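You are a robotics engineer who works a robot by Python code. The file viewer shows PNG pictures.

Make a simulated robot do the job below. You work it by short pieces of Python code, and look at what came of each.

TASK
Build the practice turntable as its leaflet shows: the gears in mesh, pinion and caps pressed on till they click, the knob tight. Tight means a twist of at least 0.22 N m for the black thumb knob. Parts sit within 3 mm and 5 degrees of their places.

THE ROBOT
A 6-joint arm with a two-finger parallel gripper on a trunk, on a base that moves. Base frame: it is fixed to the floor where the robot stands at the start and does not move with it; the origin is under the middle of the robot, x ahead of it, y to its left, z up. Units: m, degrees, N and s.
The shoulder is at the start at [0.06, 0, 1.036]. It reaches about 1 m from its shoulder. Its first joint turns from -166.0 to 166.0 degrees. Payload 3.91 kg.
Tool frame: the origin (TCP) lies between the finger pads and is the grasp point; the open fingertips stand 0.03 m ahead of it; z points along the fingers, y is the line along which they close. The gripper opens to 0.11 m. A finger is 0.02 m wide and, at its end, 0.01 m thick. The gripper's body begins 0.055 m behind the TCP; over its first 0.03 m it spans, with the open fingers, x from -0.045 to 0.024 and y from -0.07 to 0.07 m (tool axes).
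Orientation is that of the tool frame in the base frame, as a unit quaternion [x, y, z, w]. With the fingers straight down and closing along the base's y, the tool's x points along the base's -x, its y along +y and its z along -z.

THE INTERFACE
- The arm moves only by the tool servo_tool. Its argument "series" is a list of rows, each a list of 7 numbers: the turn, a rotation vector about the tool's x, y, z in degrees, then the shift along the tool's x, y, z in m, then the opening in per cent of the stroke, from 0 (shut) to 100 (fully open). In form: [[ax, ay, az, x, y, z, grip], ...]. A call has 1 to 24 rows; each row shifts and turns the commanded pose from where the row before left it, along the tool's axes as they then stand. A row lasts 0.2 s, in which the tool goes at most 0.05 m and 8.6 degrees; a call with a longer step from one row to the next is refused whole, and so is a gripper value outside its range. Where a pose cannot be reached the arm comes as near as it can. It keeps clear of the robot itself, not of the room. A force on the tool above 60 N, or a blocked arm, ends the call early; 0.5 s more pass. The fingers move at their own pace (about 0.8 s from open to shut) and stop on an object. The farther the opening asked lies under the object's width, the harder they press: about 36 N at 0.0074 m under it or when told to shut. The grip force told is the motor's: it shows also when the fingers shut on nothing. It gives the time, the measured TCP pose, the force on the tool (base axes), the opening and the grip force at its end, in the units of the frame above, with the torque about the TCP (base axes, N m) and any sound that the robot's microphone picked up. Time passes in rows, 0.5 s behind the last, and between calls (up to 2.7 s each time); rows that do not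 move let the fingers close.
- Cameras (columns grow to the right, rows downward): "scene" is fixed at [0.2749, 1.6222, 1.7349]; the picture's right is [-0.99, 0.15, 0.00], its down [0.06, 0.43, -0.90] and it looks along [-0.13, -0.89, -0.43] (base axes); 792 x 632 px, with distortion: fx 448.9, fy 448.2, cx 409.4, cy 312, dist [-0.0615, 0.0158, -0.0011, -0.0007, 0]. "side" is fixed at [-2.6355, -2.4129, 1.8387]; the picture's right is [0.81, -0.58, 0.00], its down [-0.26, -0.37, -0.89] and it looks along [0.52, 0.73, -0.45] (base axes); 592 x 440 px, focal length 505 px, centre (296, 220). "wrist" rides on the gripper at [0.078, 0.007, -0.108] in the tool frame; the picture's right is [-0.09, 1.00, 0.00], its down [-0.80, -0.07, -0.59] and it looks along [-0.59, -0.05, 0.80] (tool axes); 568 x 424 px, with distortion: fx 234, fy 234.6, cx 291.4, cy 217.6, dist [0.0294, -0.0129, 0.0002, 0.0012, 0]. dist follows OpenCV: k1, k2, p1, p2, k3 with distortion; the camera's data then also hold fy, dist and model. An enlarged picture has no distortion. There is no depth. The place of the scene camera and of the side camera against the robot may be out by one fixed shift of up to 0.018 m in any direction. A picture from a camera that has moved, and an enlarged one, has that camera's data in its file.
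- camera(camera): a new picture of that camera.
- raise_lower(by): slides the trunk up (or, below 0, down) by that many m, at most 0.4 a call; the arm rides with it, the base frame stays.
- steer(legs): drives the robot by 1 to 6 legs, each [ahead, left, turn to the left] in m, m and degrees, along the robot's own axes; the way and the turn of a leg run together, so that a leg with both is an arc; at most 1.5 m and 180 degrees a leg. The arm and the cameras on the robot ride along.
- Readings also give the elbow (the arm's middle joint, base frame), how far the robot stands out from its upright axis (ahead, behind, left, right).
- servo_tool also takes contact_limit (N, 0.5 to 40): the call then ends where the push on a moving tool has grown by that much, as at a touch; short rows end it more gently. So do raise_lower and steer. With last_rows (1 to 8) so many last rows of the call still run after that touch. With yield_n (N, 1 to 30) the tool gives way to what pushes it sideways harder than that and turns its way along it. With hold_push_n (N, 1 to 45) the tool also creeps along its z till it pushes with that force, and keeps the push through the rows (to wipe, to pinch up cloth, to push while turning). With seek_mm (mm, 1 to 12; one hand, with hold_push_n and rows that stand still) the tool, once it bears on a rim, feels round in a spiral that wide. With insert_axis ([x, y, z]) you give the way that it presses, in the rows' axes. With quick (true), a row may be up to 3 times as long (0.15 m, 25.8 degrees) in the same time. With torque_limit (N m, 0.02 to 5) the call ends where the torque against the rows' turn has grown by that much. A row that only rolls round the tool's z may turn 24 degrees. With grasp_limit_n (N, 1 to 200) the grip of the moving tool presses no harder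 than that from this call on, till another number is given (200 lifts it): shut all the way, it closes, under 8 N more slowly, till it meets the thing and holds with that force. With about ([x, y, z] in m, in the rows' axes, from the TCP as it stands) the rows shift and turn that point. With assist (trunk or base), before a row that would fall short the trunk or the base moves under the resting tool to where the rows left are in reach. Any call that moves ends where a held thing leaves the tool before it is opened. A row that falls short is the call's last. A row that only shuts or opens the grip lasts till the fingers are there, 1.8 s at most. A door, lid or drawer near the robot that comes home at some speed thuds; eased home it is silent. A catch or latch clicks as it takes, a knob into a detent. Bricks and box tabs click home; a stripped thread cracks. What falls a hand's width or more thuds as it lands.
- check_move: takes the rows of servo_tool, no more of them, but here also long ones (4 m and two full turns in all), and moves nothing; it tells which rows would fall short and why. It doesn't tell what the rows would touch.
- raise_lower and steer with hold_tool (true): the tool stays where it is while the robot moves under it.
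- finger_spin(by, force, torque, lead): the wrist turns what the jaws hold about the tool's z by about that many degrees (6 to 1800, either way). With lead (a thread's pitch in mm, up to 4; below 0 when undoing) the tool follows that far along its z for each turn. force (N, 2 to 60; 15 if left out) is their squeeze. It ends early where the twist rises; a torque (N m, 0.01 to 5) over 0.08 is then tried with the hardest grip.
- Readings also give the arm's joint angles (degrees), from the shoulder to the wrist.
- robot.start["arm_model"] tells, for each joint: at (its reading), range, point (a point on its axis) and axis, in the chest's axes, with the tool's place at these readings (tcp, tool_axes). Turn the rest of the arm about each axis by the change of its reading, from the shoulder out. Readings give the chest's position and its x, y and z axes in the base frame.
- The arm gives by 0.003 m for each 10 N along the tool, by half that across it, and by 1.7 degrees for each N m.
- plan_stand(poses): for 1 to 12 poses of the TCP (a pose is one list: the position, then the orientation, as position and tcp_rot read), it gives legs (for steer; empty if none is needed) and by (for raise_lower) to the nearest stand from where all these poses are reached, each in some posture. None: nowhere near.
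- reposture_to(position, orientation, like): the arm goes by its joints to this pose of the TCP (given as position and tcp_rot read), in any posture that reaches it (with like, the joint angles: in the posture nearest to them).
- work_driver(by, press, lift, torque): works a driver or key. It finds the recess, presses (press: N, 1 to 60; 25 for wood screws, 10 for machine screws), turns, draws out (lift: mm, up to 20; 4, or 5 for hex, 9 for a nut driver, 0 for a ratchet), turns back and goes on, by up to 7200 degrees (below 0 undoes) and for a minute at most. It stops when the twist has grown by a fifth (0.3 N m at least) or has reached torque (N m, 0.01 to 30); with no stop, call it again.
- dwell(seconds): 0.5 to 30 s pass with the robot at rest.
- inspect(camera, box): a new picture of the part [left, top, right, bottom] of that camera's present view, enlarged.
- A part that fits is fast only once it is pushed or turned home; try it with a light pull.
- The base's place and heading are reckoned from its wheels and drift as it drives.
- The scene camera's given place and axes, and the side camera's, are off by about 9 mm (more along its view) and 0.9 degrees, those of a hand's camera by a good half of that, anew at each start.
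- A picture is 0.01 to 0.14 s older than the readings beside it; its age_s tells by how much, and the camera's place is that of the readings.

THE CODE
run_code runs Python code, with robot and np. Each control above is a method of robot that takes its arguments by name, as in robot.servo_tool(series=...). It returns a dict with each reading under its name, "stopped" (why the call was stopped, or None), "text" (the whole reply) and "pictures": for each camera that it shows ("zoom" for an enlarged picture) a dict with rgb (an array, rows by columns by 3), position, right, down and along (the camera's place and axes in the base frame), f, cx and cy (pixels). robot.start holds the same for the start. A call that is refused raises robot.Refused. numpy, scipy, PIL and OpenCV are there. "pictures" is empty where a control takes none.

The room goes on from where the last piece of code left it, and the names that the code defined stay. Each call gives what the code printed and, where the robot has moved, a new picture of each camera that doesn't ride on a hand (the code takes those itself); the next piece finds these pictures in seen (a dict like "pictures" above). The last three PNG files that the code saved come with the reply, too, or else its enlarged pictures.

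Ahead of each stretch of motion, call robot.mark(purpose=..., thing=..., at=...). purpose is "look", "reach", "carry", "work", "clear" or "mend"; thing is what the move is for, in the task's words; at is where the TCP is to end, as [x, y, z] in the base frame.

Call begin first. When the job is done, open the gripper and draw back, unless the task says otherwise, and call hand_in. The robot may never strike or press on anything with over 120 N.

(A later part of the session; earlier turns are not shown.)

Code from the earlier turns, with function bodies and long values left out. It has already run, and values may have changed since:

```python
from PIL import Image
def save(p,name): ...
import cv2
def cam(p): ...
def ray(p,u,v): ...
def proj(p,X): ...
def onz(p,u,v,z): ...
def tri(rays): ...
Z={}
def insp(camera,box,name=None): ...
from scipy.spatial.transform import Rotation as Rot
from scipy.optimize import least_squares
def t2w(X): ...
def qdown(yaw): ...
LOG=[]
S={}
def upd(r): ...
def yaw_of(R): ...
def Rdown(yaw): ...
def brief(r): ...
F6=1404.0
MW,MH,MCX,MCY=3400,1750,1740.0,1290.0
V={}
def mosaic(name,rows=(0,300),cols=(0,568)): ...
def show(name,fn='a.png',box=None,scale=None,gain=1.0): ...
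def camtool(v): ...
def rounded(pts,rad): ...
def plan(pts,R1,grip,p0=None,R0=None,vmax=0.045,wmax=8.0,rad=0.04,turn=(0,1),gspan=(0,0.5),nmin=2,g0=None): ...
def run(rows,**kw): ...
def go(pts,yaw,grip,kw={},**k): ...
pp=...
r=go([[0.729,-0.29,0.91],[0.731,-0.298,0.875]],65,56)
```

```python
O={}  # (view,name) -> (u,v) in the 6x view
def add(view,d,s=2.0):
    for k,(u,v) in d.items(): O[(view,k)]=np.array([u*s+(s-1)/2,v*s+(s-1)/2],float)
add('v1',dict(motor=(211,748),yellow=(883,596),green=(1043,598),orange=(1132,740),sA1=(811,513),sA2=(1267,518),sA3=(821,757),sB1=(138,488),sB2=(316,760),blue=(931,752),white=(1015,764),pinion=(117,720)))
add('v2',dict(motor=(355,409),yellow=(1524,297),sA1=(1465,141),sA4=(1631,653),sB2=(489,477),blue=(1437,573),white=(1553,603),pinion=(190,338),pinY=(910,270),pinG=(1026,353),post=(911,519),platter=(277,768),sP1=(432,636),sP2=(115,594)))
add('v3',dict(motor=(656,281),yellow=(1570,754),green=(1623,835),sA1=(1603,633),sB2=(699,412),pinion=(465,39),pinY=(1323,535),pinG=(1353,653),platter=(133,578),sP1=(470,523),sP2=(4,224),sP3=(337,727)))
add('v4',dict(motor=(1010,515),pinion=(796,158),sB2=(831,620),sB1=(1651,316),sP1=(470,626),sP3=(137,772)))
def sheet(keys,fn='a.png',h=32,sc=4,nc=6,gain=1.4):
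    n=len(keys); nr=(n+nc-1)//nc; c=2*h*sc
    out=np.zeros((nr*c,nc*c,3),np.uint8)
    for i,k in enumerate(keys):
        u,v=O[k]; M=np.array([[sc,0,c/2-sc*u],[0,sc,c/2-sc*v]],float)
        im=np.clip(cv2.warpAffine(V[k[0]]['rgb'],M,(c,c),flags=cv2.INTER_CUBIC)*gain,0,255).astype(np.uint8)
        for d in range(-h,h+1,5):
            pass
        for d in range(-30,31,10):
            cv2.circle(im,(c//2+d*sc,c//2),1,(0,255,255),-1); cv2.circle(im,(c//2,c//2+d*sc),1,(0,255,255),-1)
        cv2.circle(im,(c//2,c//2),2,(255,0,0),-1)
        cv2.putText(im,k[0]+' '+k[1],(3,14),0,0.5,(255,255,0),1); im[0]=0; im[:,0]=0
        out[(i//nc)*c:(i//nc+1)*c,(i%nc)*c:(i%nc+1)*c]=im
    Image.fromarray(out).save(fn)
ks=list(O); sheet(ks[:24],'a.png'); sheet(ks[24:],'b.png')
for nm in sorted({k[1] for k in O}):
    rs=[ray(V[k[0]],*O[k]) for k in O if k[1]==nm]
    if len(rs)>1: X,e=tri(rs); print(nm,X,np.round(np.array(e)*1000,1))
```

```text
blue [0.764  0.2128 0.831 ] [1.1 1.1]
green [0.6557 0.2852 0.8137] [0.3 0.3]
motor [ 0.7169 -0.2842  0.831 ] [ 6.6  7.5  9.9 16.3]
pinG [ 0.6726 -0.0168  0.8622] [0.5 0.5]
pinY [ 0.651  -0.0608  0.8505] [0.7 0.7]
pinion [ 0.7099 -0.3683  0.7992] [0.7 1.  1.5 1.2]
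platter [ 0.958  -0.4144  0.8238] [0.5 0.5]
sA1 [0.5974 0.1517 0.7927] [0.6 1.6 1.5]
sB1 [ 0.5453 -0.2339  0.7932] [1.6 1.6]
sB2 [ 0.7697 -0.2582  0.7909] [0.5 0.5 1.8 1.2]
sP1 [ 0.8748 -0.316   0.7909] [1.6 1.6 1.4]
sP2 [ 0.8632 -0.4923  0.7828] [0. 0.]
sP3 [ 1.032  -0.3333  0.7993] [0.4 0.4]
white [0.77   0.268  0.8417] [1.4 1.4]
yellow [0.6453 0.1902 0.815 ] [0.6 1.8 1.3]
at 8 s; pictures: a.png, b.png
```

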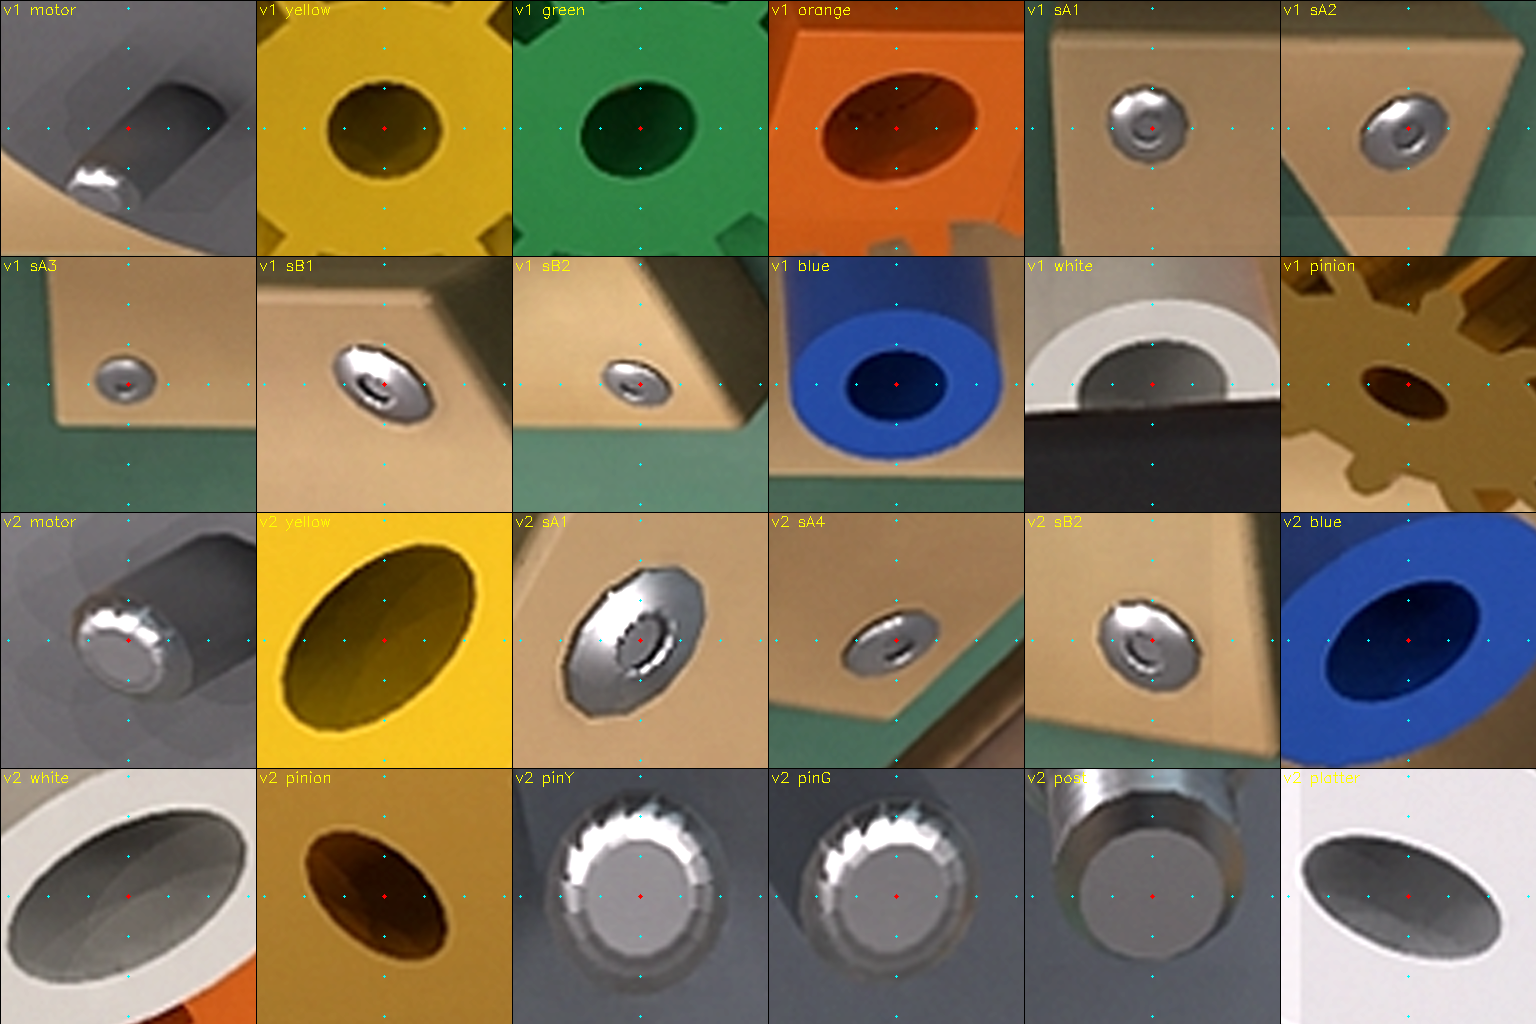

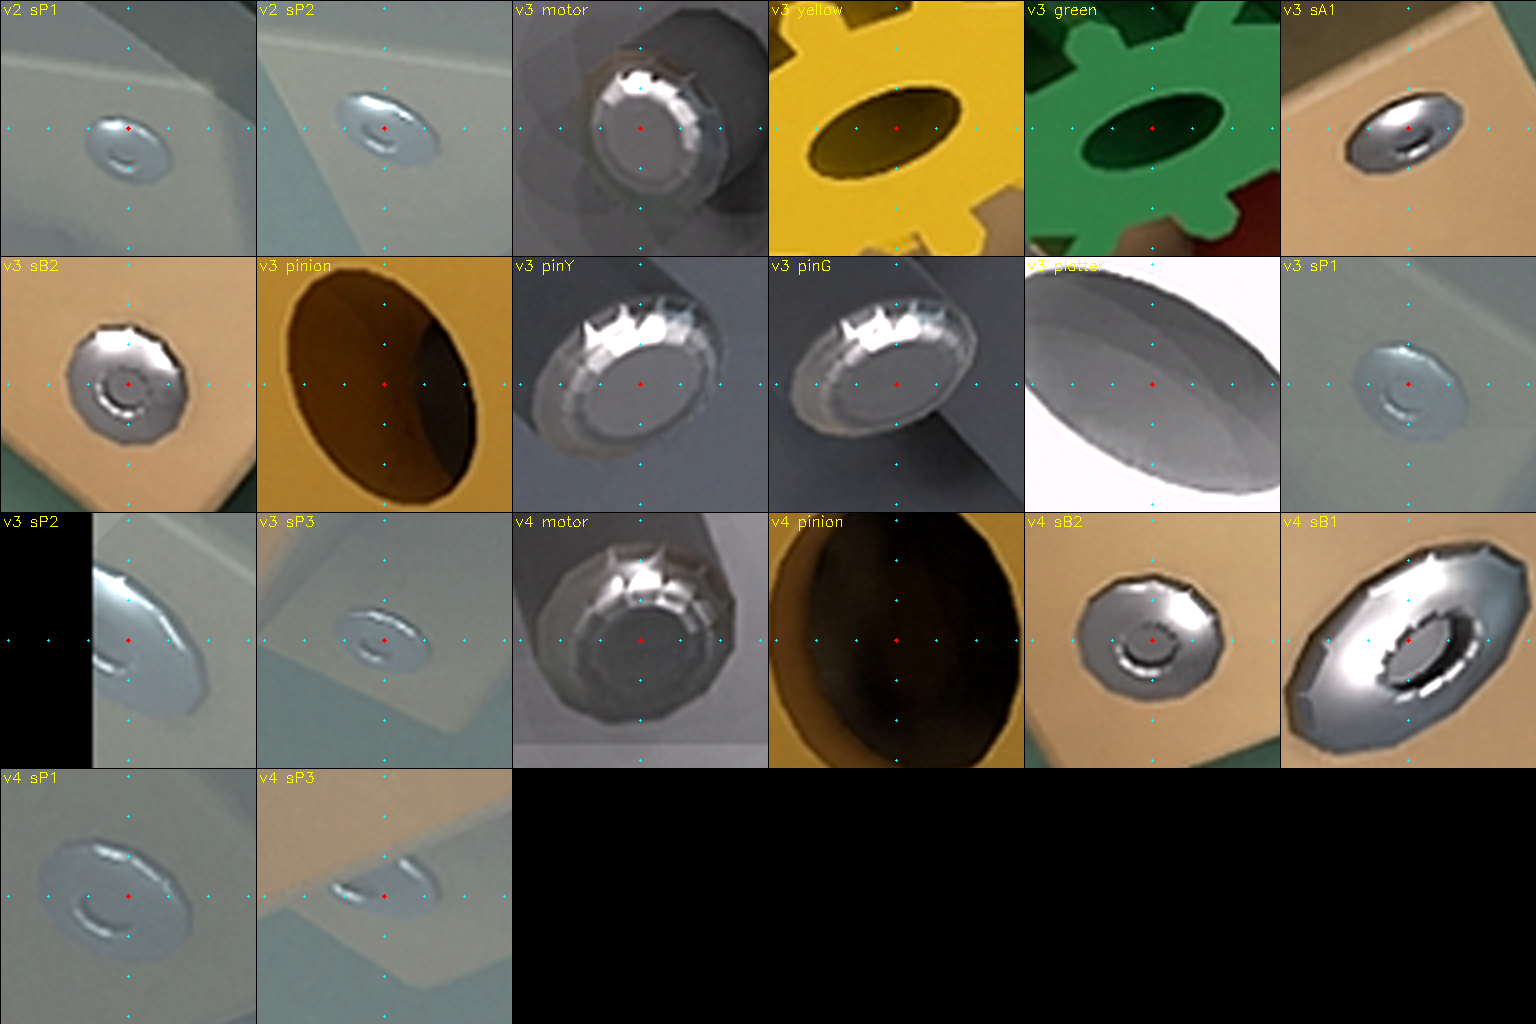

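```python
def fix(view,d):
    for k,(du,dv) in d.items(): O[(view,k)]=O[(view,k)]+np.array([du,dv])/4.0   # sheet pixels
fix('v1',dict(motor=(-32,68),yellow=(0,2),green=(-2,1),orange=(3,-1),sA1=(-5,-4),sA2=(-4,3),sA3=(-3,-4),sB1=(0,-1),sB2=(-3,-2),blue=(0,1),white=(1,4),pinion=(-4,8)))
fix('v2',dict(motor=(-4,21),yellow=(-6,-3),sA1=(-6,1),sA4=(-5,2),sB2=(-2,5),blue=(-5,1),white=(-1,0),pinion=(-7,0),pinY=(-2,2),pinG=(-2,3),post=(0,-2),platter=(-6,0),sP1=(1,22),sP2=(4,1)))
fix('v3',dict(motor=(-1,15),yellow=(-11,5),green=(1,3),sA1=(-4,5),sB2=(0,0),pinion=(-2,2),pinY=(0,8),pinG=(0,6),platter=(3,-4),sP1=(3,8),sP3=(-1,0)))
fix('v4',dict(motor=(2,20),pinion=(-2,0),sB2=(-1,-3),sB1=(0,7),sP1=(-12,4),sP3=(5,-12)))
del O[('v3','sP2')]
for k in ('v1','v2','v3','v4'):
    print(k,[onz(V[k],*O[(k,'motor')],z) for z in (0.81,0.825)])
Z['m']=insp('scene',[230,292,305,335],'a.png')
save(Z['s2'],'b.png')
```

```text
v1 [array([ 0.7411, -0.3115,  0.81  ]), array([ 0.7277, -0.29  ,  0.825 ])]
v2 [array([ 0.734 , -0.3002,  0.81  ]), array([ 0.7283, -0.2898,  0.825 ])]
v3 [array([ 0.7318, -0.293 ,  0.81  ]), array([ 0.7274, -0.2912,  0.825 ])]
v4 [array([ 0.7022, -0.2718,  0.81  ]), array([ 0.7012, -0.2797,  0.825 ])]
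at 8 s; pictures: a.png, b.png
```

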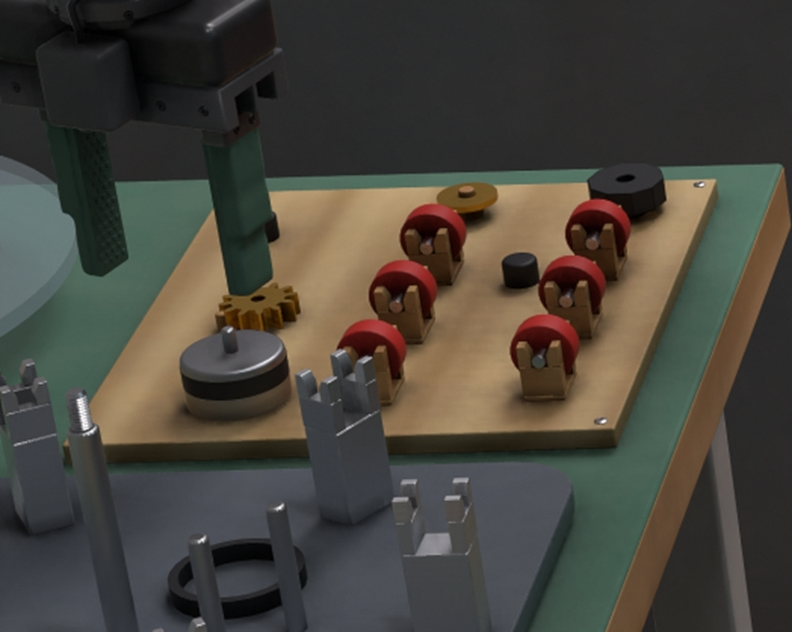

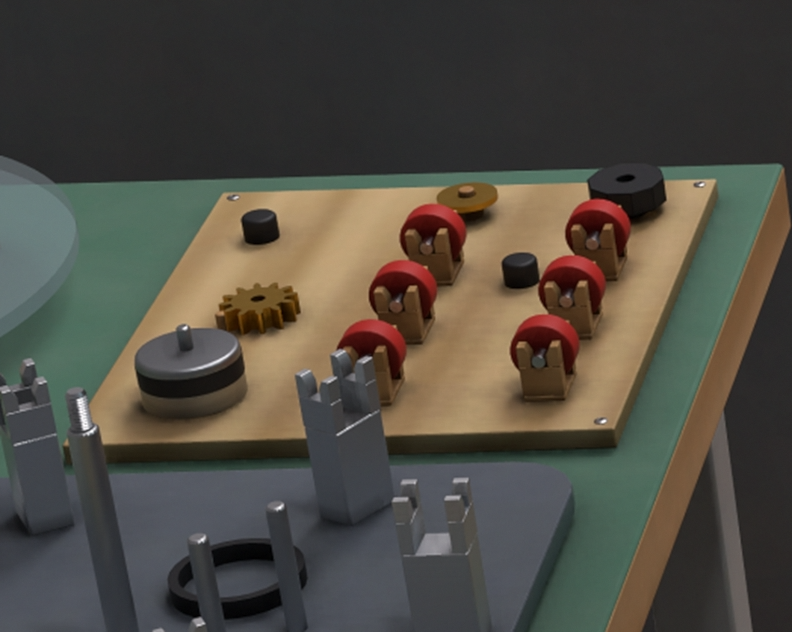

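```python
O[('v4','motor2')]=O.pop(('v4','motor'))
add('v2',dict(fLp=(614,528),fLm=(640,603),fRp=(1164,485),fRm=(1151,567)))
add('v4',dict(fLp=(729,519),fLm=(747,596),fRp=(1042,494),fRm=(1037,577)))
for k in ('fLp','fLm','fRp','fRm'): O[('v1',k)]=O[('v2',k)].copy(); O[('v3',k)]=O[('v4',k)].copy()
sheet([(v,k) for v in ('v1','v2','v3','v4') for k in ('fLp','fLm','fRp','fRm')],'a.png',h=32,sc=5,nc=4,gain=2.0)
```

```text
at 8 s; pictures: a.png
```

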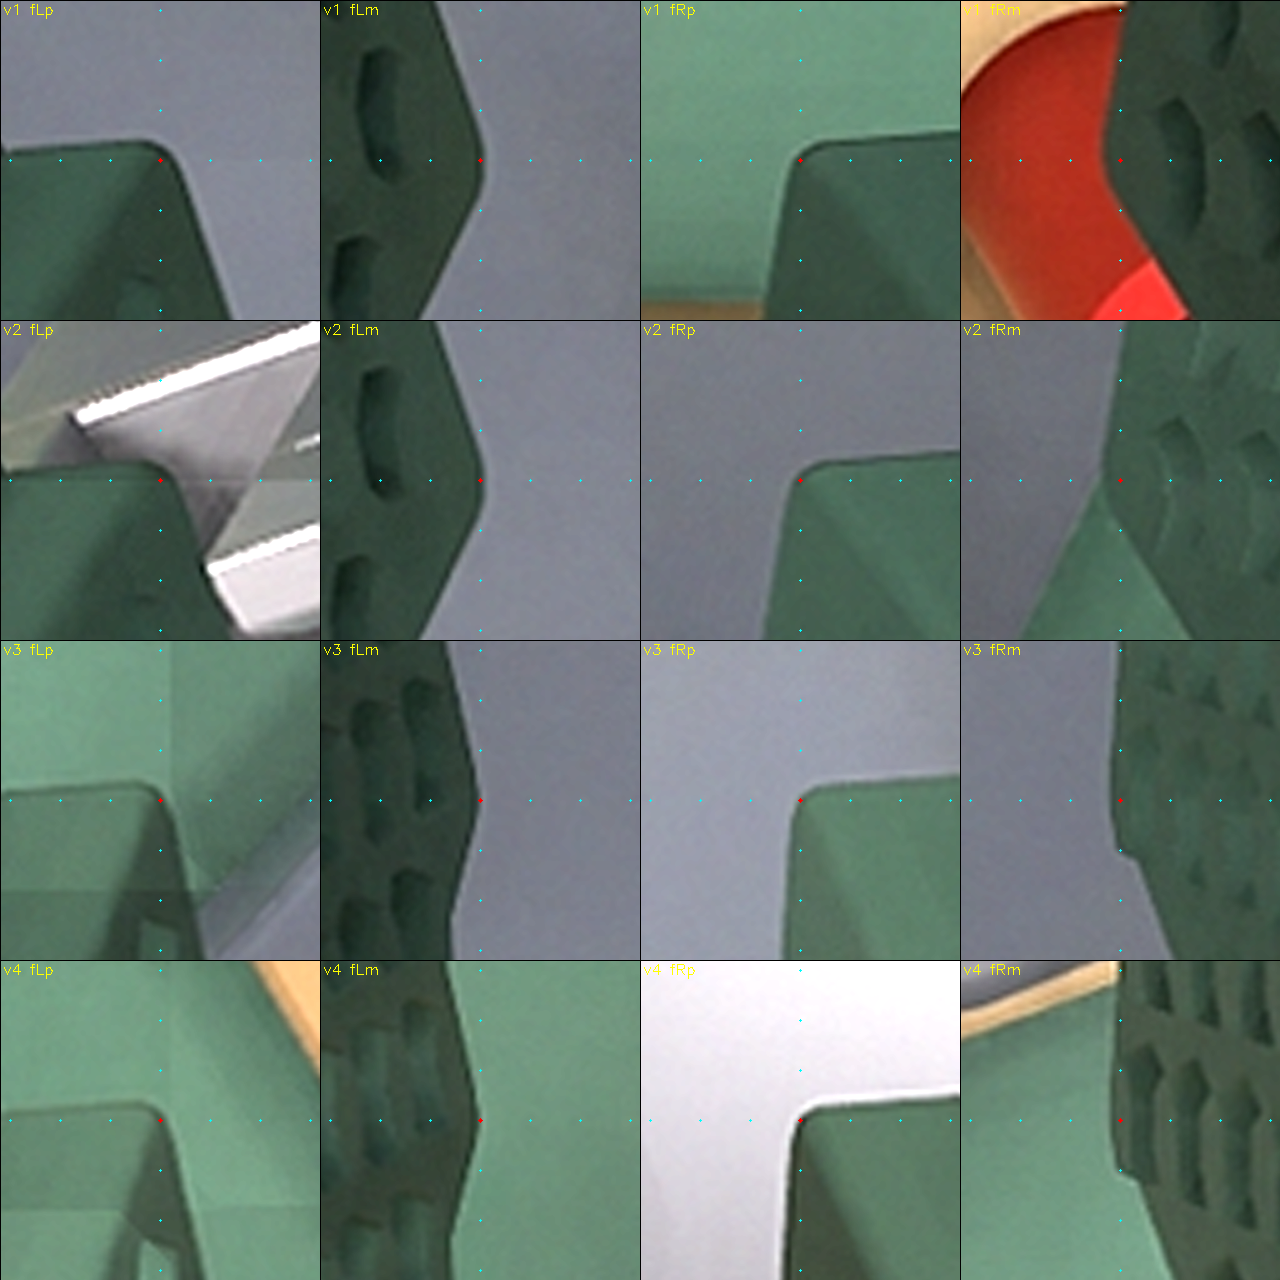

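```python
FO=[]
for k,d in dict(fLp=(10,-21),fLm=(11,8),fRp=(-8,-15),fRm=(-21,15)).items(): FO.append((k,0.1099,O[('v1',k)]+np.array(d)/5))
for k,d in dict(fLp=(2,-19),fLm=(1.5,2),fRp=(-6,-11),fRm=(-10.5,18)).items(): FO.append((k,0.0618,O[('v4',k)]+np.array(d)/5))
for k in [k for k in O if k[1][0]=='f']: del O[k]
# nominal camera in tool
ct_n=np.array([0.078,0.007,-0.108]); 
cR_n=Rot.from_matrix([camtool(V[k])[1] for k in V]).mean().as_matrix(); print(cR_n, np.mean([camtool(V[k])[0] for k in V],0))
def orth(M):
    u,s,vt=np.linalg.svd(M); return u@vt
def rep_tool(v):
    Rc=orth(np.stack([v['right'],v['down'],v['along']],1)); R=Rc@cR_n.T
    return v['position']-R@ct_n,R
CAL=dict(ct=ct_n.copy(),cR=cR_n.copy(),f=F6,cx=MCX,cy=MCY); PT={}; TP={}; SAMEZ=[['sA1','sA2','sA3','sA4','sB1','sB2','sB3','sB4','sP1','sP2','sP3']]; OW={}
def ba(sig_cam=(0.0005,0.1),sig_tcp=(0.0006,0.12),verbose=True):
    from scipy.sparse import lil_matrix
    names=sorted({k[1] for k in O if sum(1 for j in O if j[1]==k[1])>1})
    views=sorted({k[0] for k in O if k[1] in names})
    obs=[k for k in O if k[1] in names]
    for n in names:
        if n not in PT: PT[n]=tri([ray(V[k[0]],*O[k]) for k in O if k[1]==n])[0]
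    base=[rep_tool(V[v]) for v in views]; bp=np.array([b[0] for b in base]); bR=np.array([b[1] for b in base])
    tp=np.array([V[v]['tp'] for v in views]); tR=np.array([V[v]['tR'] for v in views])
    vi=np.array([views.index(k[0]) for k in obs]); ni=np.array([names.index(k[1]) for k in obs]); uv=np.array([O[k] for k in obs]); ow=np.array([OW.get(k,1.0) for k in obs])
    nv=len(views); x0=np.r_[np.zeros(12+6*nv),np.array([PT[n] for n in names]).ravel()*1000]
    def unpack(x):
        ct=ct_n+x[0:3]/1000; cR=Rot.from_rotvec(np.radians(x[3:6])).as_matrix()@cR_n
        f=F6*(1+x[6]/100); cx=MCX+x[7]; cy=MCY+x[8]
        d=x[12:12+6*nv].reshape(nv,6); P=bp+d[:,:3]/1000; R=Rot.from_rotvec(np.radians(d[:,3:])).as_matrix()@bR
        return ct,cR,f,cx,cy,d,P,R,x[12+6*nv:].reshape(-1,3)/1000
    def res(x,split=False):
        ct,cR,f,cx,cy,d,P,R,X=unpack(x)
        Xt=np.einsum('nji,nj->ni',R[vi],X[ni]-P[vi]); Xc=(Xt-ct)@cR
        e=np.stack([f*Xc[:,0]/Xc[:,2]+cx,f*Xc[:,1]/Xc[:,2]+cy],1)-uv
        Ft=np.array([[(1 if k[2]=='p' else -1)*(0.01+x[9]/1000),(1 if k[1]=='R' else -1)*(o/2+x[10]/1000),0.03+x[11]/1000] for k,o,_ in FO]); Fc=(Ft-ct)@cR
        ef=np.stack([f*Fc[:,0]/Fc[:,2]+cx,f*Fc[:,1]/Fc[:,2]+cy],1)-np.array([q[2] for q in FO])
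        et=(P-tp); er=np.degrees(Rot.from_matrix(R@tR.transpose(0,2,1)).as_rotvec())
        zz=[]
        for grp in SAMEZ:
            z=np.array([X[names.index(n),2] for n in grp if n in names])
            if len(z)>1: zz+=list((z-z.mean())/0.0002)
        if split: return e,ef,d,et,er
        return np.r_[(e*ow[:,None]).ravel()/0.8,ef.ravel()/0.8,(d[:,:3]/1000/sig_cam[0]).ravel(),(d[:,3:]/sig_cam[1]).ravel(),et.ravel()/sig_tcp[0],er.ravel()/sig_tcp[1],x[0:3]/5,x[3:6]/0.6,x[6]/0.3,x[7:9]/4,x[9]/0.5,(x[10]-0.7)/1.0,x[11]/0.3,zz]
    s=least_squares(res,x0,loss='soft_l1',f_scale=2.5,x_scale='jac'); x=s.x
    ct,cR,f,cx,cy,d,P,R,X=unpack(x); e,ef,d,et,er=res(x,True)
    sd=np.sqrt(np.diag(np.linalg.pinv(s.jac.T@s.jac)))
    CAL.update(ct=ct,cR=cR,f=f,cx=cx,cy=cy)
    for i,n in enumerate(names): PT[n]=X[i]
    for i,v in enumerate(views): TP[v]=(P[i],R[i])
    print('cal',x[:12],'\n sd',sd[:12],'\n rms px',np.sqrt((e**2).mean()),'fingers',np.sqrt((ef**2).mean()))
    for k,ee in zip(obs,e):
        if np.abs(ee).max()>2: print('  big',k,ee)
    if verbose:
        for i,v in enumerate(views): print(v,'vs cam',np.round(d[i],2),'vs tcp',np.round(et[i]*1000,2),np.round(er[i],2))
        for i,n in enumerate(names): print(n,X[i],np.round(sd[12+6*nv+3*i:][:3],2))
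def cv(name):
    """calibrated camera of a view"""
    P,R=TP[name] if name in TP else mean_tool(V[name]); Rc=R@CAL['cR']
    return dict(position=P+R@CAL['ct'],right=Rc[:,0],down=Rc[:,1],along=Rc[:,2],f=CAL['f'],cx=CAL['cx'],cy=CAL['cy'],rgb=V[name]['rgb'])
def mean_tool(v):
    P,R=rep_tool(v); return (P+v['tp'])/2, orth(R+v['tR'])
ba()
```

```text
[[-0.0892 -0.8013 -0.5916]
 [ 0.996  -0.0716 -0.0532]
 [ 0.0003 -0.594   0.8045]] [ 0.0779  0.0065 -0.1086]
cal [-6.1357 -4.3142  6.6841  0.0504  0.0144 -0.3164 -0.1594  1.5489 -3.8567 -0.2303  0.9203 -0.0155] 
 sd [0.4151 0.2555 0.5403 0.0617 0.1285 0.0493 0.2476 2.5799 3.1877 0.0476 0.1129 0.2997] 
 rms px 0.28472620053405057 fingers 1.31217438944224
v1 vs cam [-0.03 -0.41  0.1  -0.06 -0.07 -0.04] vs tcp [ 0.19 -0.13  0.26] [ 0.   -0.1  -0.04]
v2 vs cam [-0.83  0.33 -0.53  0.01  0.08 -0.01] vs tcp [-0.04  0.    0.72] [-0.09  0.06 -0.06]
v3 vs cam [-0.56  1.22 -0.16  0.16  0.08  0.06] vs tcp [ 0.24 -0.26  0.53] [ 0.03 -0.01  0.03]
v4 vs cam [ 0.88 -0.02 -0.67 -0.07  0.07 -0.03] vs tcp [ 0.37 -0.86  0.24] [ 0.06  0.05 -0.13]
blue [0.7683 0.2082 0.8273] [0.65 0.68 0.74]
green [0.6595 0.2795 0.8129] [0.65 0.68 0.72]
motor [ 0.7327 -0.2876  0.8258] [0.39 0.37 0.65]
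pinG [ 0.6775 -0.0213  0.8625] [0.36 0.41 0.63]
pinY [ 0.6567 -0.0643  0.8512] [0.35 0.37 0.64]
pinion [ 0.7158 -0.3639  0.8012] [0.4  0.42 0.67]
platter [ 0.9516 -0.4029  0.8296] [1.13 0.77 0.98]
sA1 [0.6028 0.1464 0.7912] [0.56 0.54 0.62]
sB1 [ 0.5545 -0.2346  0.7913] [0.47 0.47 0.61]
sB2 [ 0.7741 -0.2569  0.7912] [0.42 0.39 0.63]
sP1 [ 0.8778 -0.3124  0.7912] [0.59 0.44 0.64]
sP3 [ 1.0416 -0.3284  0.7914] [1.15 0.58 0.64]
white [0.7739 0.2632 0.838 ] [0.7  0.74 0.76]
yellow [0.6501 0.1849 0.8129] [0.56 0.57 0.66]
at 8 s; pictures: none, as the robot has not moved
```

```python
from scipy.ndimage import map_coordinates, gaussian_filter1d
def samp(c,X):
    q=proj(c,X); sh=q.shape[:-1]; q=q.reshape(-1,2).astype(np.float32)
    n=len(q); w=1000; pad=(-n)%w; q=np.r_[q,np.zeros((pad,2),np.float32)].reshape(-1,w,2)
    return cv2.remap(c['rgb'],q[...,0],q[...,1],cv2.INTER_CUBIC).reshape(-1,3)[:n].reshape(sh+(3,)).astype(float)
def ortho(c,cen,half=0.03,n=600,gain=1.3,circ=(),grid=True,pts=()):
    """top view at height cen[2]; up = +x, left = +y"""
    if isinstance(c,str): c=cv(c)
    a=np.linspace(half,-half,n); X=np.stack(np.broadcast_arrays(cen[0]+a[:,None],cen[1]+a[None,:],cen[2]),-1)
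    im=np.ascontiguousarray(np.clip(samp(c,X)*gain,0,255).astype(np.uint8)); s=(n-1)/(2*half)
    px=lambda x,y:(int(round((half-(y-cen[1]))*s*16)),int(round((half-(x-cen[0]))*s*16)))
    if grid:
        for i in np.arange(-int(half/0.005),int(half/0.005)+1):
            for j in np.arange(-int(half/0.005),int(half/0.005)+1):
                cv2.circle(im,px(cen[0]+i*0.005,cen[1]+j*0.005),16*(2 if i==j==0 else 1),(255,0,0) if i==j==0 else (0,255,255),-1,cv2.LINE_8,4)
    for x,y,r in circ: cv2.circle(im,px(x,y),int(r*s*16),(255,0,255),1,cv2.LINE_AA,4)
    for x,y in pts: cv2.circle(im,px(x,y),24,(255,0,255),-1,cv2.LINE_AA,4)
    return im
def tile(ims,fn='a.png',nc=3):
    h=max(i.shape[0] for i in ims); w=max(i.shape[1] for i in ims); nc=min(nc,len(ims)); nr=(len(ims)+nc-1)//nc
    out=np.zeros((nr*h,nc*w,3),np.uint8)
    for i,im in enumerate(ims): out[(i//nc)*h:(i//nc)*h+im.shape[0],(i%nc)*w:(i%nc)*w+im.shape[1]]=im
    Image.fromarray(out).save(fn)
def circle_edges(c,cen,r,w,arc=(0,360),sign=0,n=120):
    th=np.radians(np.linspace(arc[0],arc[1],n,endpoint=False)); rr=np.linspace(r-w,r+w,max(21,int(2*w/0.00004)))
    X=np.stack([cen[0]+np.cos(th)[:,None]*rr,cen[1]+np.sin(th)[:,None]*rr,np.full((n,len(rr)),cen[2])],-1)
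    I=samp(c,X); G=gaussian_filter1d(I,0.00012/(rr[1]-rr[0]),axis=1,order=1,mode='nearest')
    m=np.linalg.norm(G,axis=2) if sign==0 else sign*G.sum(2)
    j=m[:,2:-2].argmax(1)+2; ii=np.arange(n); st_=m[ii,j]; ok=(st_>0.25*np.median(st_))&(j>2)&(j<len(rr)-3)
    return proj(c,X[ii,j])[ok]
def backz(c,uv,z):
    d=c['along']+((uv[:,0:1]-c['cx'])/c['f'])*c['right']+((uv[:,1:2]-c['cy'])/c['f'])*c['down']
    return c['position']+d*((z-c['position'][2])/d[:,2:3])
def fitcirc(views,cen,r,w=0.0015,fitz=False,fixr=False,arc=(0,360),sign=0,it=3,q=False):
    if not isinstance(views,list): views=[views]
    cs=[cv(v) if isinstance(v,str) else v for v in views]; x=np.r_[cen,r].astype(float); free=np.array([1,1,fitz,not fixr],bool)
    arcs=arc if isinstance(arc,list) else [arc]*len(cs)
    for k in range(it):
        E=[circle_edges(c,x[:3],x[3],max(w/(1.8**k),0.0004),a,sign) for c,a in zip(cs,arcs)]
        def res(y):
            xx=x.copy(); xx[free]=y/1000
            return np.concatenate([np.linalg.norm(backz(c,e,xx[2])[:,:2]-xx[:2],axis=1)-xx[3] for c,e in zip(cs,E)])*1000
        s=least_squares(res,x[free]*1000,loss='cauchy',f_scale=0.1); x[free]=s.x/1000
    if not q: print('circle',np.round(x[:3],5),'r mm %.2f'%(x[3]*1000),'med res %.3f'%np.median(np.abs(s.fun)),'n',len(s.fun))
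    return x
print(onz(cv('v4'),*O[('v4','motor2')],0.8258))
print(tri([ray(cv('v2'),805*2,313*2),ray(cv('v3'),1145*2,474*2)]))
m=PT['motor']
tile([ortho(v,[m[0],m[1],0.815]) for v in ('v1','v2','v3')]+[ortho(v,[0.682,-0.103,0.80],0.035,gain=1.8) for v in ('v1','v2','v3')])
```

```text
[ 0.708  -0.2801  0.8258]
(array([ 0.6832, -0.1028,  0.8022]), [0.00010501893301882544, 0.0001050189330188572])
at 8 s; pictures: a.png
```

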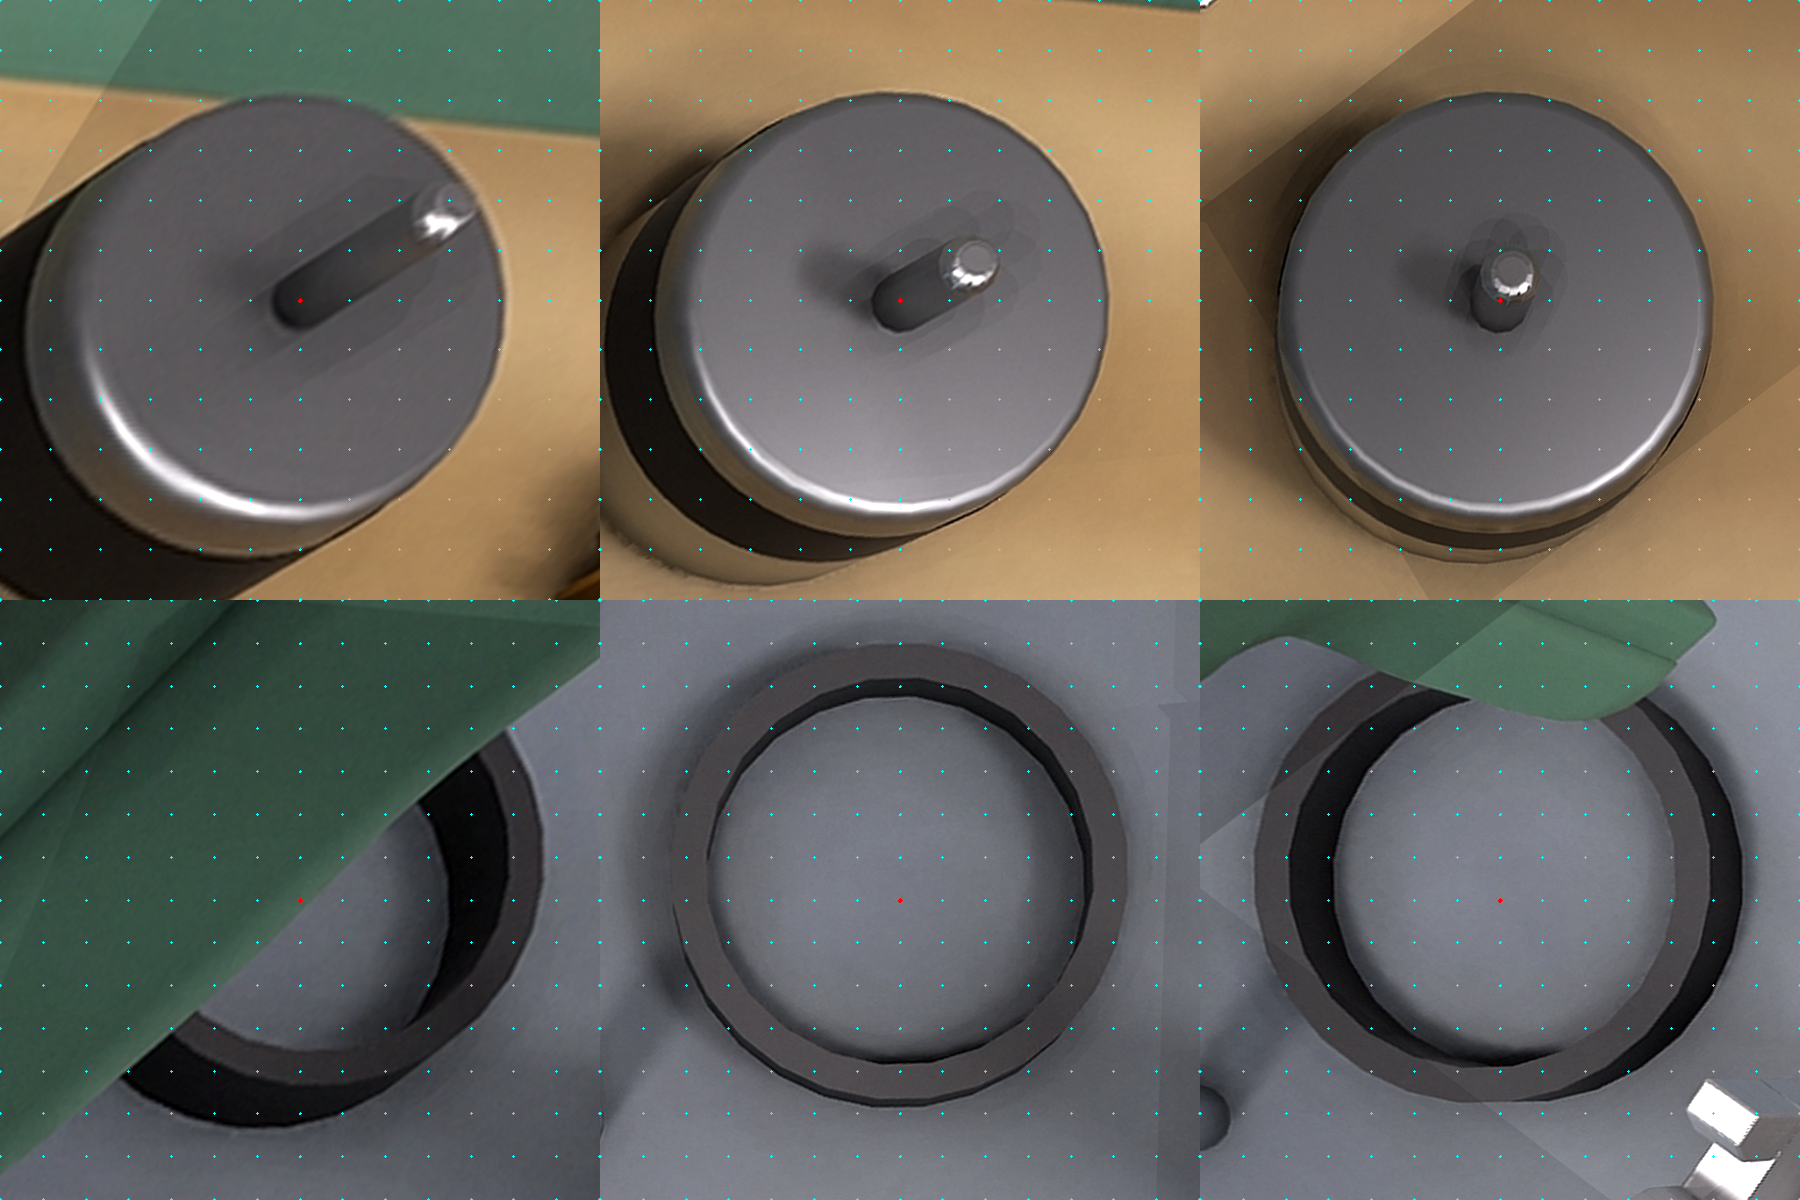

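```python
ringo=fitcirc(['v2','v3'],[0.6848,-0.1028,0.8035],0.0263,w=0.0012,fitz=True,arc=[(-100,140),(50,170)])
ringi=fitcirc(['v2','v3'],[0.6848,-0.1028,0.8035],0.0223,w=0.0008,fitz=True,arc=[(0,360),(50,310)])
floor=fitcirc(['v2','v3'],[ringi[0],ringi[1],0.796],ringi[3],w=0.0015,fitz=True,fixr=True,arc=[(-90,60),(50,150)],sign=-1)
m2=onz(cv('v4'),*O[('v4','motor2')],0.8258)
mb=fitcirc('v4',[m2[0],m2[1],0.790],0.022,w=0.002,arc=(190,330))
mt=fitcirc('v4',[m2[0],m2[1],0.813],0.0215,w=0.002,arc=(-30,110))
tile([ortho(v,ringi[:3],0.03,gain=1.8,circ=[(ringi[0],ringi[1],ringi[3]),(ringo[0],ringo[1],ringo[3])]) for v in ('v2','v3')]+[ortho('v4',[m2[0],m2[1],0.8135],circ=[(m2[0],m2[1],0.0215)])]+[ortho(v,[ringi[0],ringi[1],floor[2]],0.03,gain=1.8,circ=[(ringi[0],ringi[1],ringi[3]),(ringo[0],ringo[1],ringo[3])]) for v in ('v2','v3')]+[ortho('v4',[m2[0],m2[1],0.790],circ=[(m2[0],m2[1],0.0215)])])
for k in ('pinY','pinG'): print(k,np.linalg.norm(PT[k][:2]-ringi[:2]))
print(np.linalg.norm(PT['pinY'][:2]-PT['pinG'][:2]))
for z in (0.90,0.91,0.92):
    X=onz(cv('v2'),*O[('v2','post')],z); print(X,np.linalg.norm(X[:2]-PT['pinG'][:2]),np.linalg.norm(X[:2]-ringi[:2]))
print(onz(cv('v2'),1400+597/1.5,400+627/1.5,floor[2]))
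```

```text
circle [ 0.6847 -0.1028  0.8032] r mm 26.39 med res 0.040 n 227
circle [ 0.6847 -0.1028  0.8032] r mm 22.33 med res 0.041 n 235
circle [ 0.6847 -0.1028  0.7953] r mm 22.33 med res 0.042 n 240
circle [ 0.708  -0.2797  0.79  ] r mm 22.18 med res 0.026 n 118
circle [ 0.7077 -0.2804  0.813 ] r mm 22.15 med res 0.038 n 107
pinY 0.0476326327320108
pinG 0.08176483556463891
0.04770181991411236
[ 0.7259 -0.0579  0.9   ] 0.060704947866230714 0.0609173433075232
[ 0.7211 -0.059   0.91  ] 0.057637652104290595 0.05688755730378128
[ 0.7162 -0.0602  0.92  ] 0.054850137647357064 0.05301788426107455
[ 0.7217 -0.0587  0.7953]
at 8 s; pictures: a.png
```

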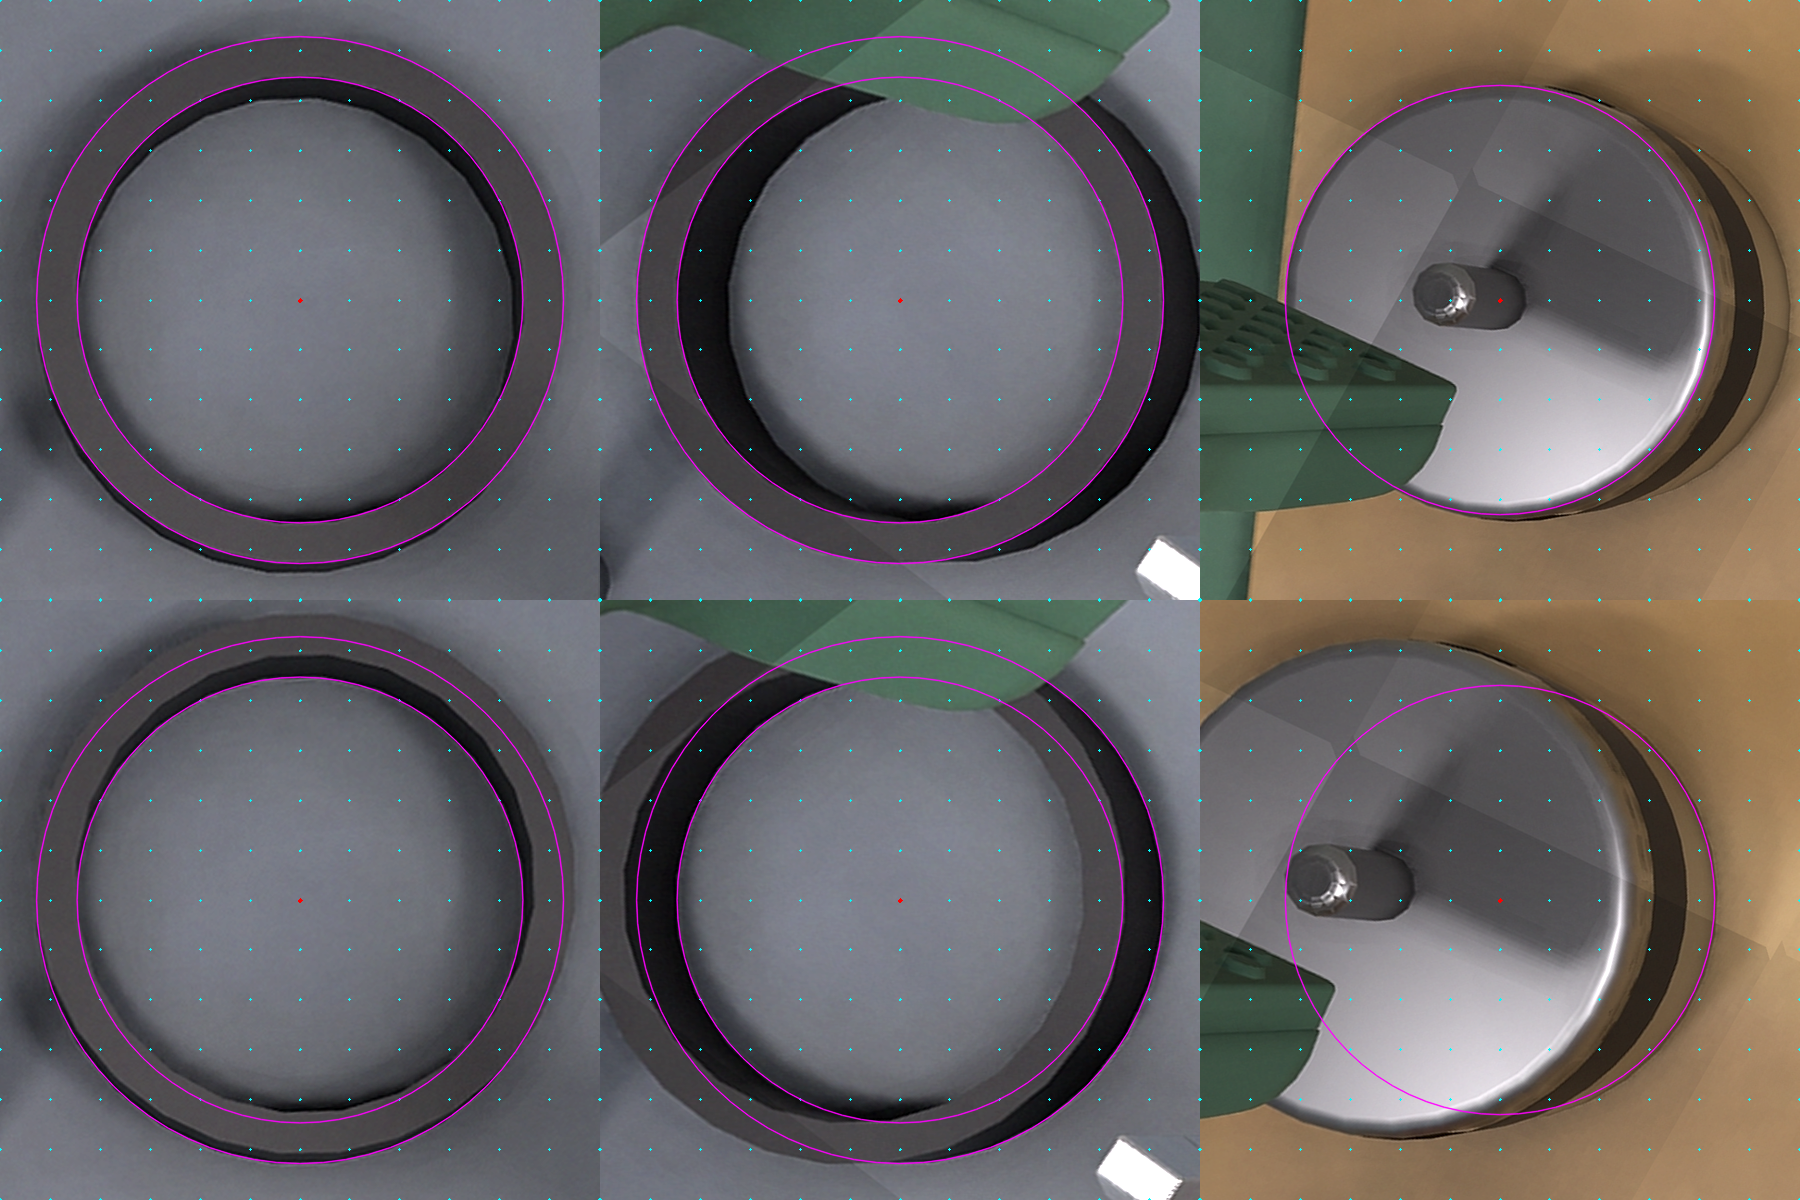

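```python
def T(p,R):
    M=np.eye(4); M[:3,:3]=R; M[:3,3]=p; return M
tg=[('v1','v2',[0.69,-0.07,1.02],10),('v2','v3',[0.715,-0.21,0.965],42),('v3','v4',[0.731,-0.298,0.875],65)]
cA=T(*TP['v1'])
def dd(A,B): return np.round((A[:3,3]-B[:3,3])*1000,2), np.round(np.degrees(Rot.from_matrix(A[:3,:3]@B[:3,:3].T).as_rotvec()),2)
for a,b,p,y in tg:
    D=np.linalg.inv(T(V[a]['tp'],V[a]['tR']))@T(p,Rdown(y))
    cA=cA@D; cB=T(*TP[a])@D
    print(b,'true-cmdA',dd(T(*TP[b]),cA),'true-cmdB',dd(T(*TP[b]),cB),'true-target',dd(T(*TP[b]),T(p,Rdown(y))))
am=robot.start['arm_model']
def fk(r):
    q=np.array(r['joint angles'])-np.array(am['at']); M=np.eye(4)
    for i in range(7):
        ax=np.array(am['axis'][i]); 
        if not ax.any(): continue
        Rr=Rot.from_rotvec(ax/np.linalg.norm(ax)*np.radians(q[i])).as_matrix(); pt=np.array(am['point'][i])
        M=M@T(pt-Rr@pt,Rr)
    C=T(r['chest position'],orth(np.array(r['chest axes']).T))
    return C@M@T(am['tcp'],orth(np.array(am['tool_axes']).T))
for r_,v in zip(LOG[1:],('v1','v2','v3','v4')): print(v,dd(T(*TP[v]),fk(r_)))
```

```text
v2 true-cmdA (array([-0.12, -2.04, -1.55]), array([ 0.35,  0.31, -0.15])) true-cmdB (array([-0.12, -2.04, -1.55]), array([ 0.35,  0.31, -0.15])) true-target (array([-0.04, -2.3 , -0.98]), array([ 0.36,  0.22, -0.19]))
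v3 true-cmdA (array([ 0.41, -3.74, -1.41]), array([0.53, 0.39, 0.03])) true-cmdB (array([ 1.18, -1.96,  1.13]), array([0.18, 0.07, 0.18])) true-target (array([ 0.94, -2.06,  2.03]), array([0.09, 0.13, 0.12]))
v4 true-cmdA (array([ 0.6 , -1.12, -3.07]), array([ 0.24,  0.11, -0.04])) true-cmdB (array([ 0.76,  1.76, -0.75]), array([-0.29, -0.27, -0.07])) true-target (array([ 1.07,  1.54, -0.26]), array([-0.26, -0.29, -0.04]))
v1 (array([ 0.09,  0.56, -0.78]), array([-0.21, -0.08,  0.05]))
v2 (array([0.7 , 1.66, 0.76]), array([0.01, 0.02, 0.03]))
v3 (array([0.43, 1.56, 0.57]), array([ 0.04, -0.02,  0.03]))
v4 (array([0.27, 0.51, 0.48]), array([-0.07,  0.03, -0.04]))
at 8 s; pictures: none, as the robot has not moved
```

```python
def toolcam(rgb):
    Rc=CAL['cR']; return dict(position=CAL['ct'],right=Rc[:,0],down=Rc[:,1],along=Rc[:,2],f=CAL['f'],cx=CAL['cx'],cy=CAL['cy'],rgb=rgb)
tc=toolcam(V['v4']['rgb'])
for u,v in [(1042,494),(1088,492),(1110,515),(1125,552),(1160,560),(1195,615),(1250,700),(1280,742)]:
    o,d=ray(tc,2*u,2*v); X=o+d*(0.01-o[0])/d[0]; print('finger outline: thickness %.1f at %.1f from tip'%((X[1]-0.0309)*1000,(0.03-X[2])*1000))
tile([ortho('v4',[0.69,-0.28,0.815],0.07,900,circ=[(0.7079,-0.28,0.022)])])
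```

```text
finger outline: thickness 0.8 at 0.8 from tip
finger outline: thickness 9.7 at 1.5 from tip
finger outline: thickness 11.2 at 12.0 from tip
finger outline: thickness 10.0 at 25.9 from tip
finger outline: thickness 14.7 at 29.3 from tip
finger outline: thickness 14.5 at 45.6 from tip
finger outline: thickness 14.4 at 64.6 from tip
finger outline: thickness 14.6 at 72.1 from tip
at 8 s; pictures: a.png
```

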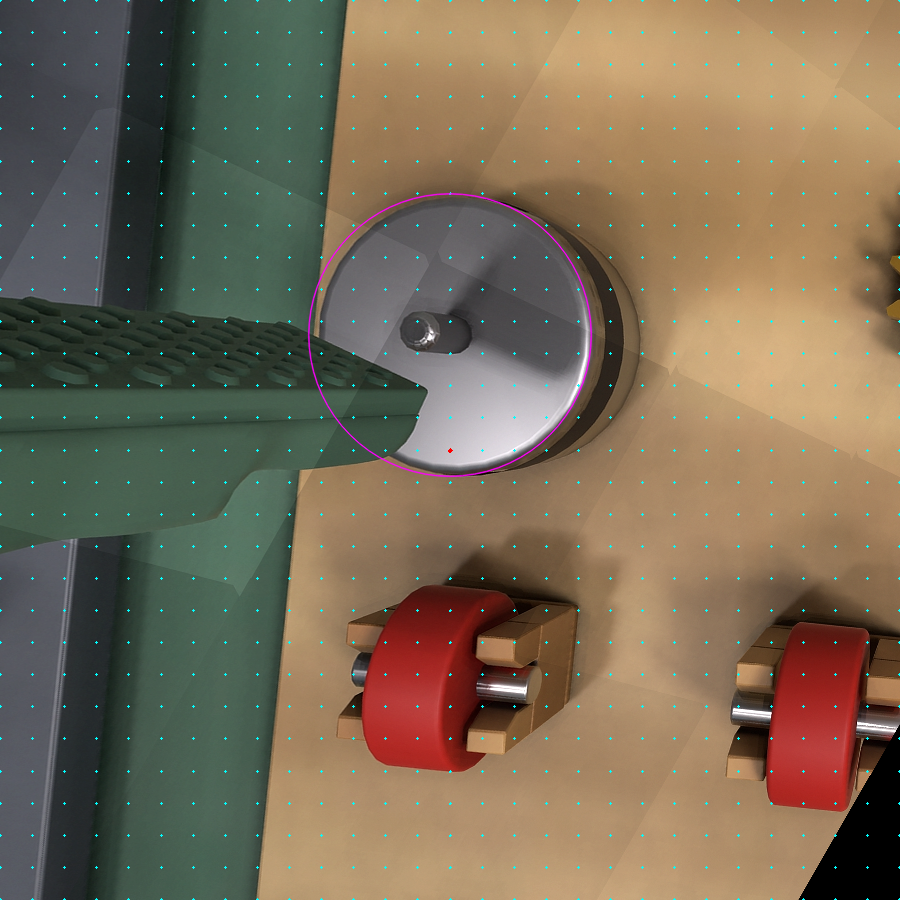

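```python
CALLS=[]
def run(rows,**kw):
    for i in range(0,len(rows),24):
        pre=(S['p'].copy(),S['R'].copy())
        r=upd(robot.servo_tool(series=rows[i:i+24],**kw)); S['g']=rows[min(i+23,len(rows)-1)][6]
        CALLS.append(dict(rows=rows[i:i+24],kw=kw,pre=pre,post=(S['p'].copy(),S['R'].copy()),stopped=r['stopped']))
        if r['stopped']: break
    brief(r); return r
def use(view): S['p'],S['R']=[a.copy() for a in TP[view]]
use('v4')
robot.mark(purpose='reach',thing='motor',at=[0.7079,-0.28,0.831])
r=go([[0.7079,-0.28,0.868],[0.7079,-0.28,0.831]],42,52,rad=0.012,turn=(0,0.45),vmax=0.02)
mosaic('v5',rows=(60,300),cols=(170,440)); show('v5',box=(900,300,2700,1750),scale=0.7)
```

```text
t 9.8 p [0.7067, -0.2808, 0.8345] yaw 42.20 z [-0.0007  0.0019 -1.    ] F [-0.1, 0.5, -0.1] T [-0.03, -0.03, 0.0] open 0.0568 gf 0.1 stop None {"joints allow a turn about the tool's z of": [210.0, -130.0]}
 rows 7 miss mm [-1.2 -0.8  3.5]
at 10 s; pictures: scene, side, a.png
```

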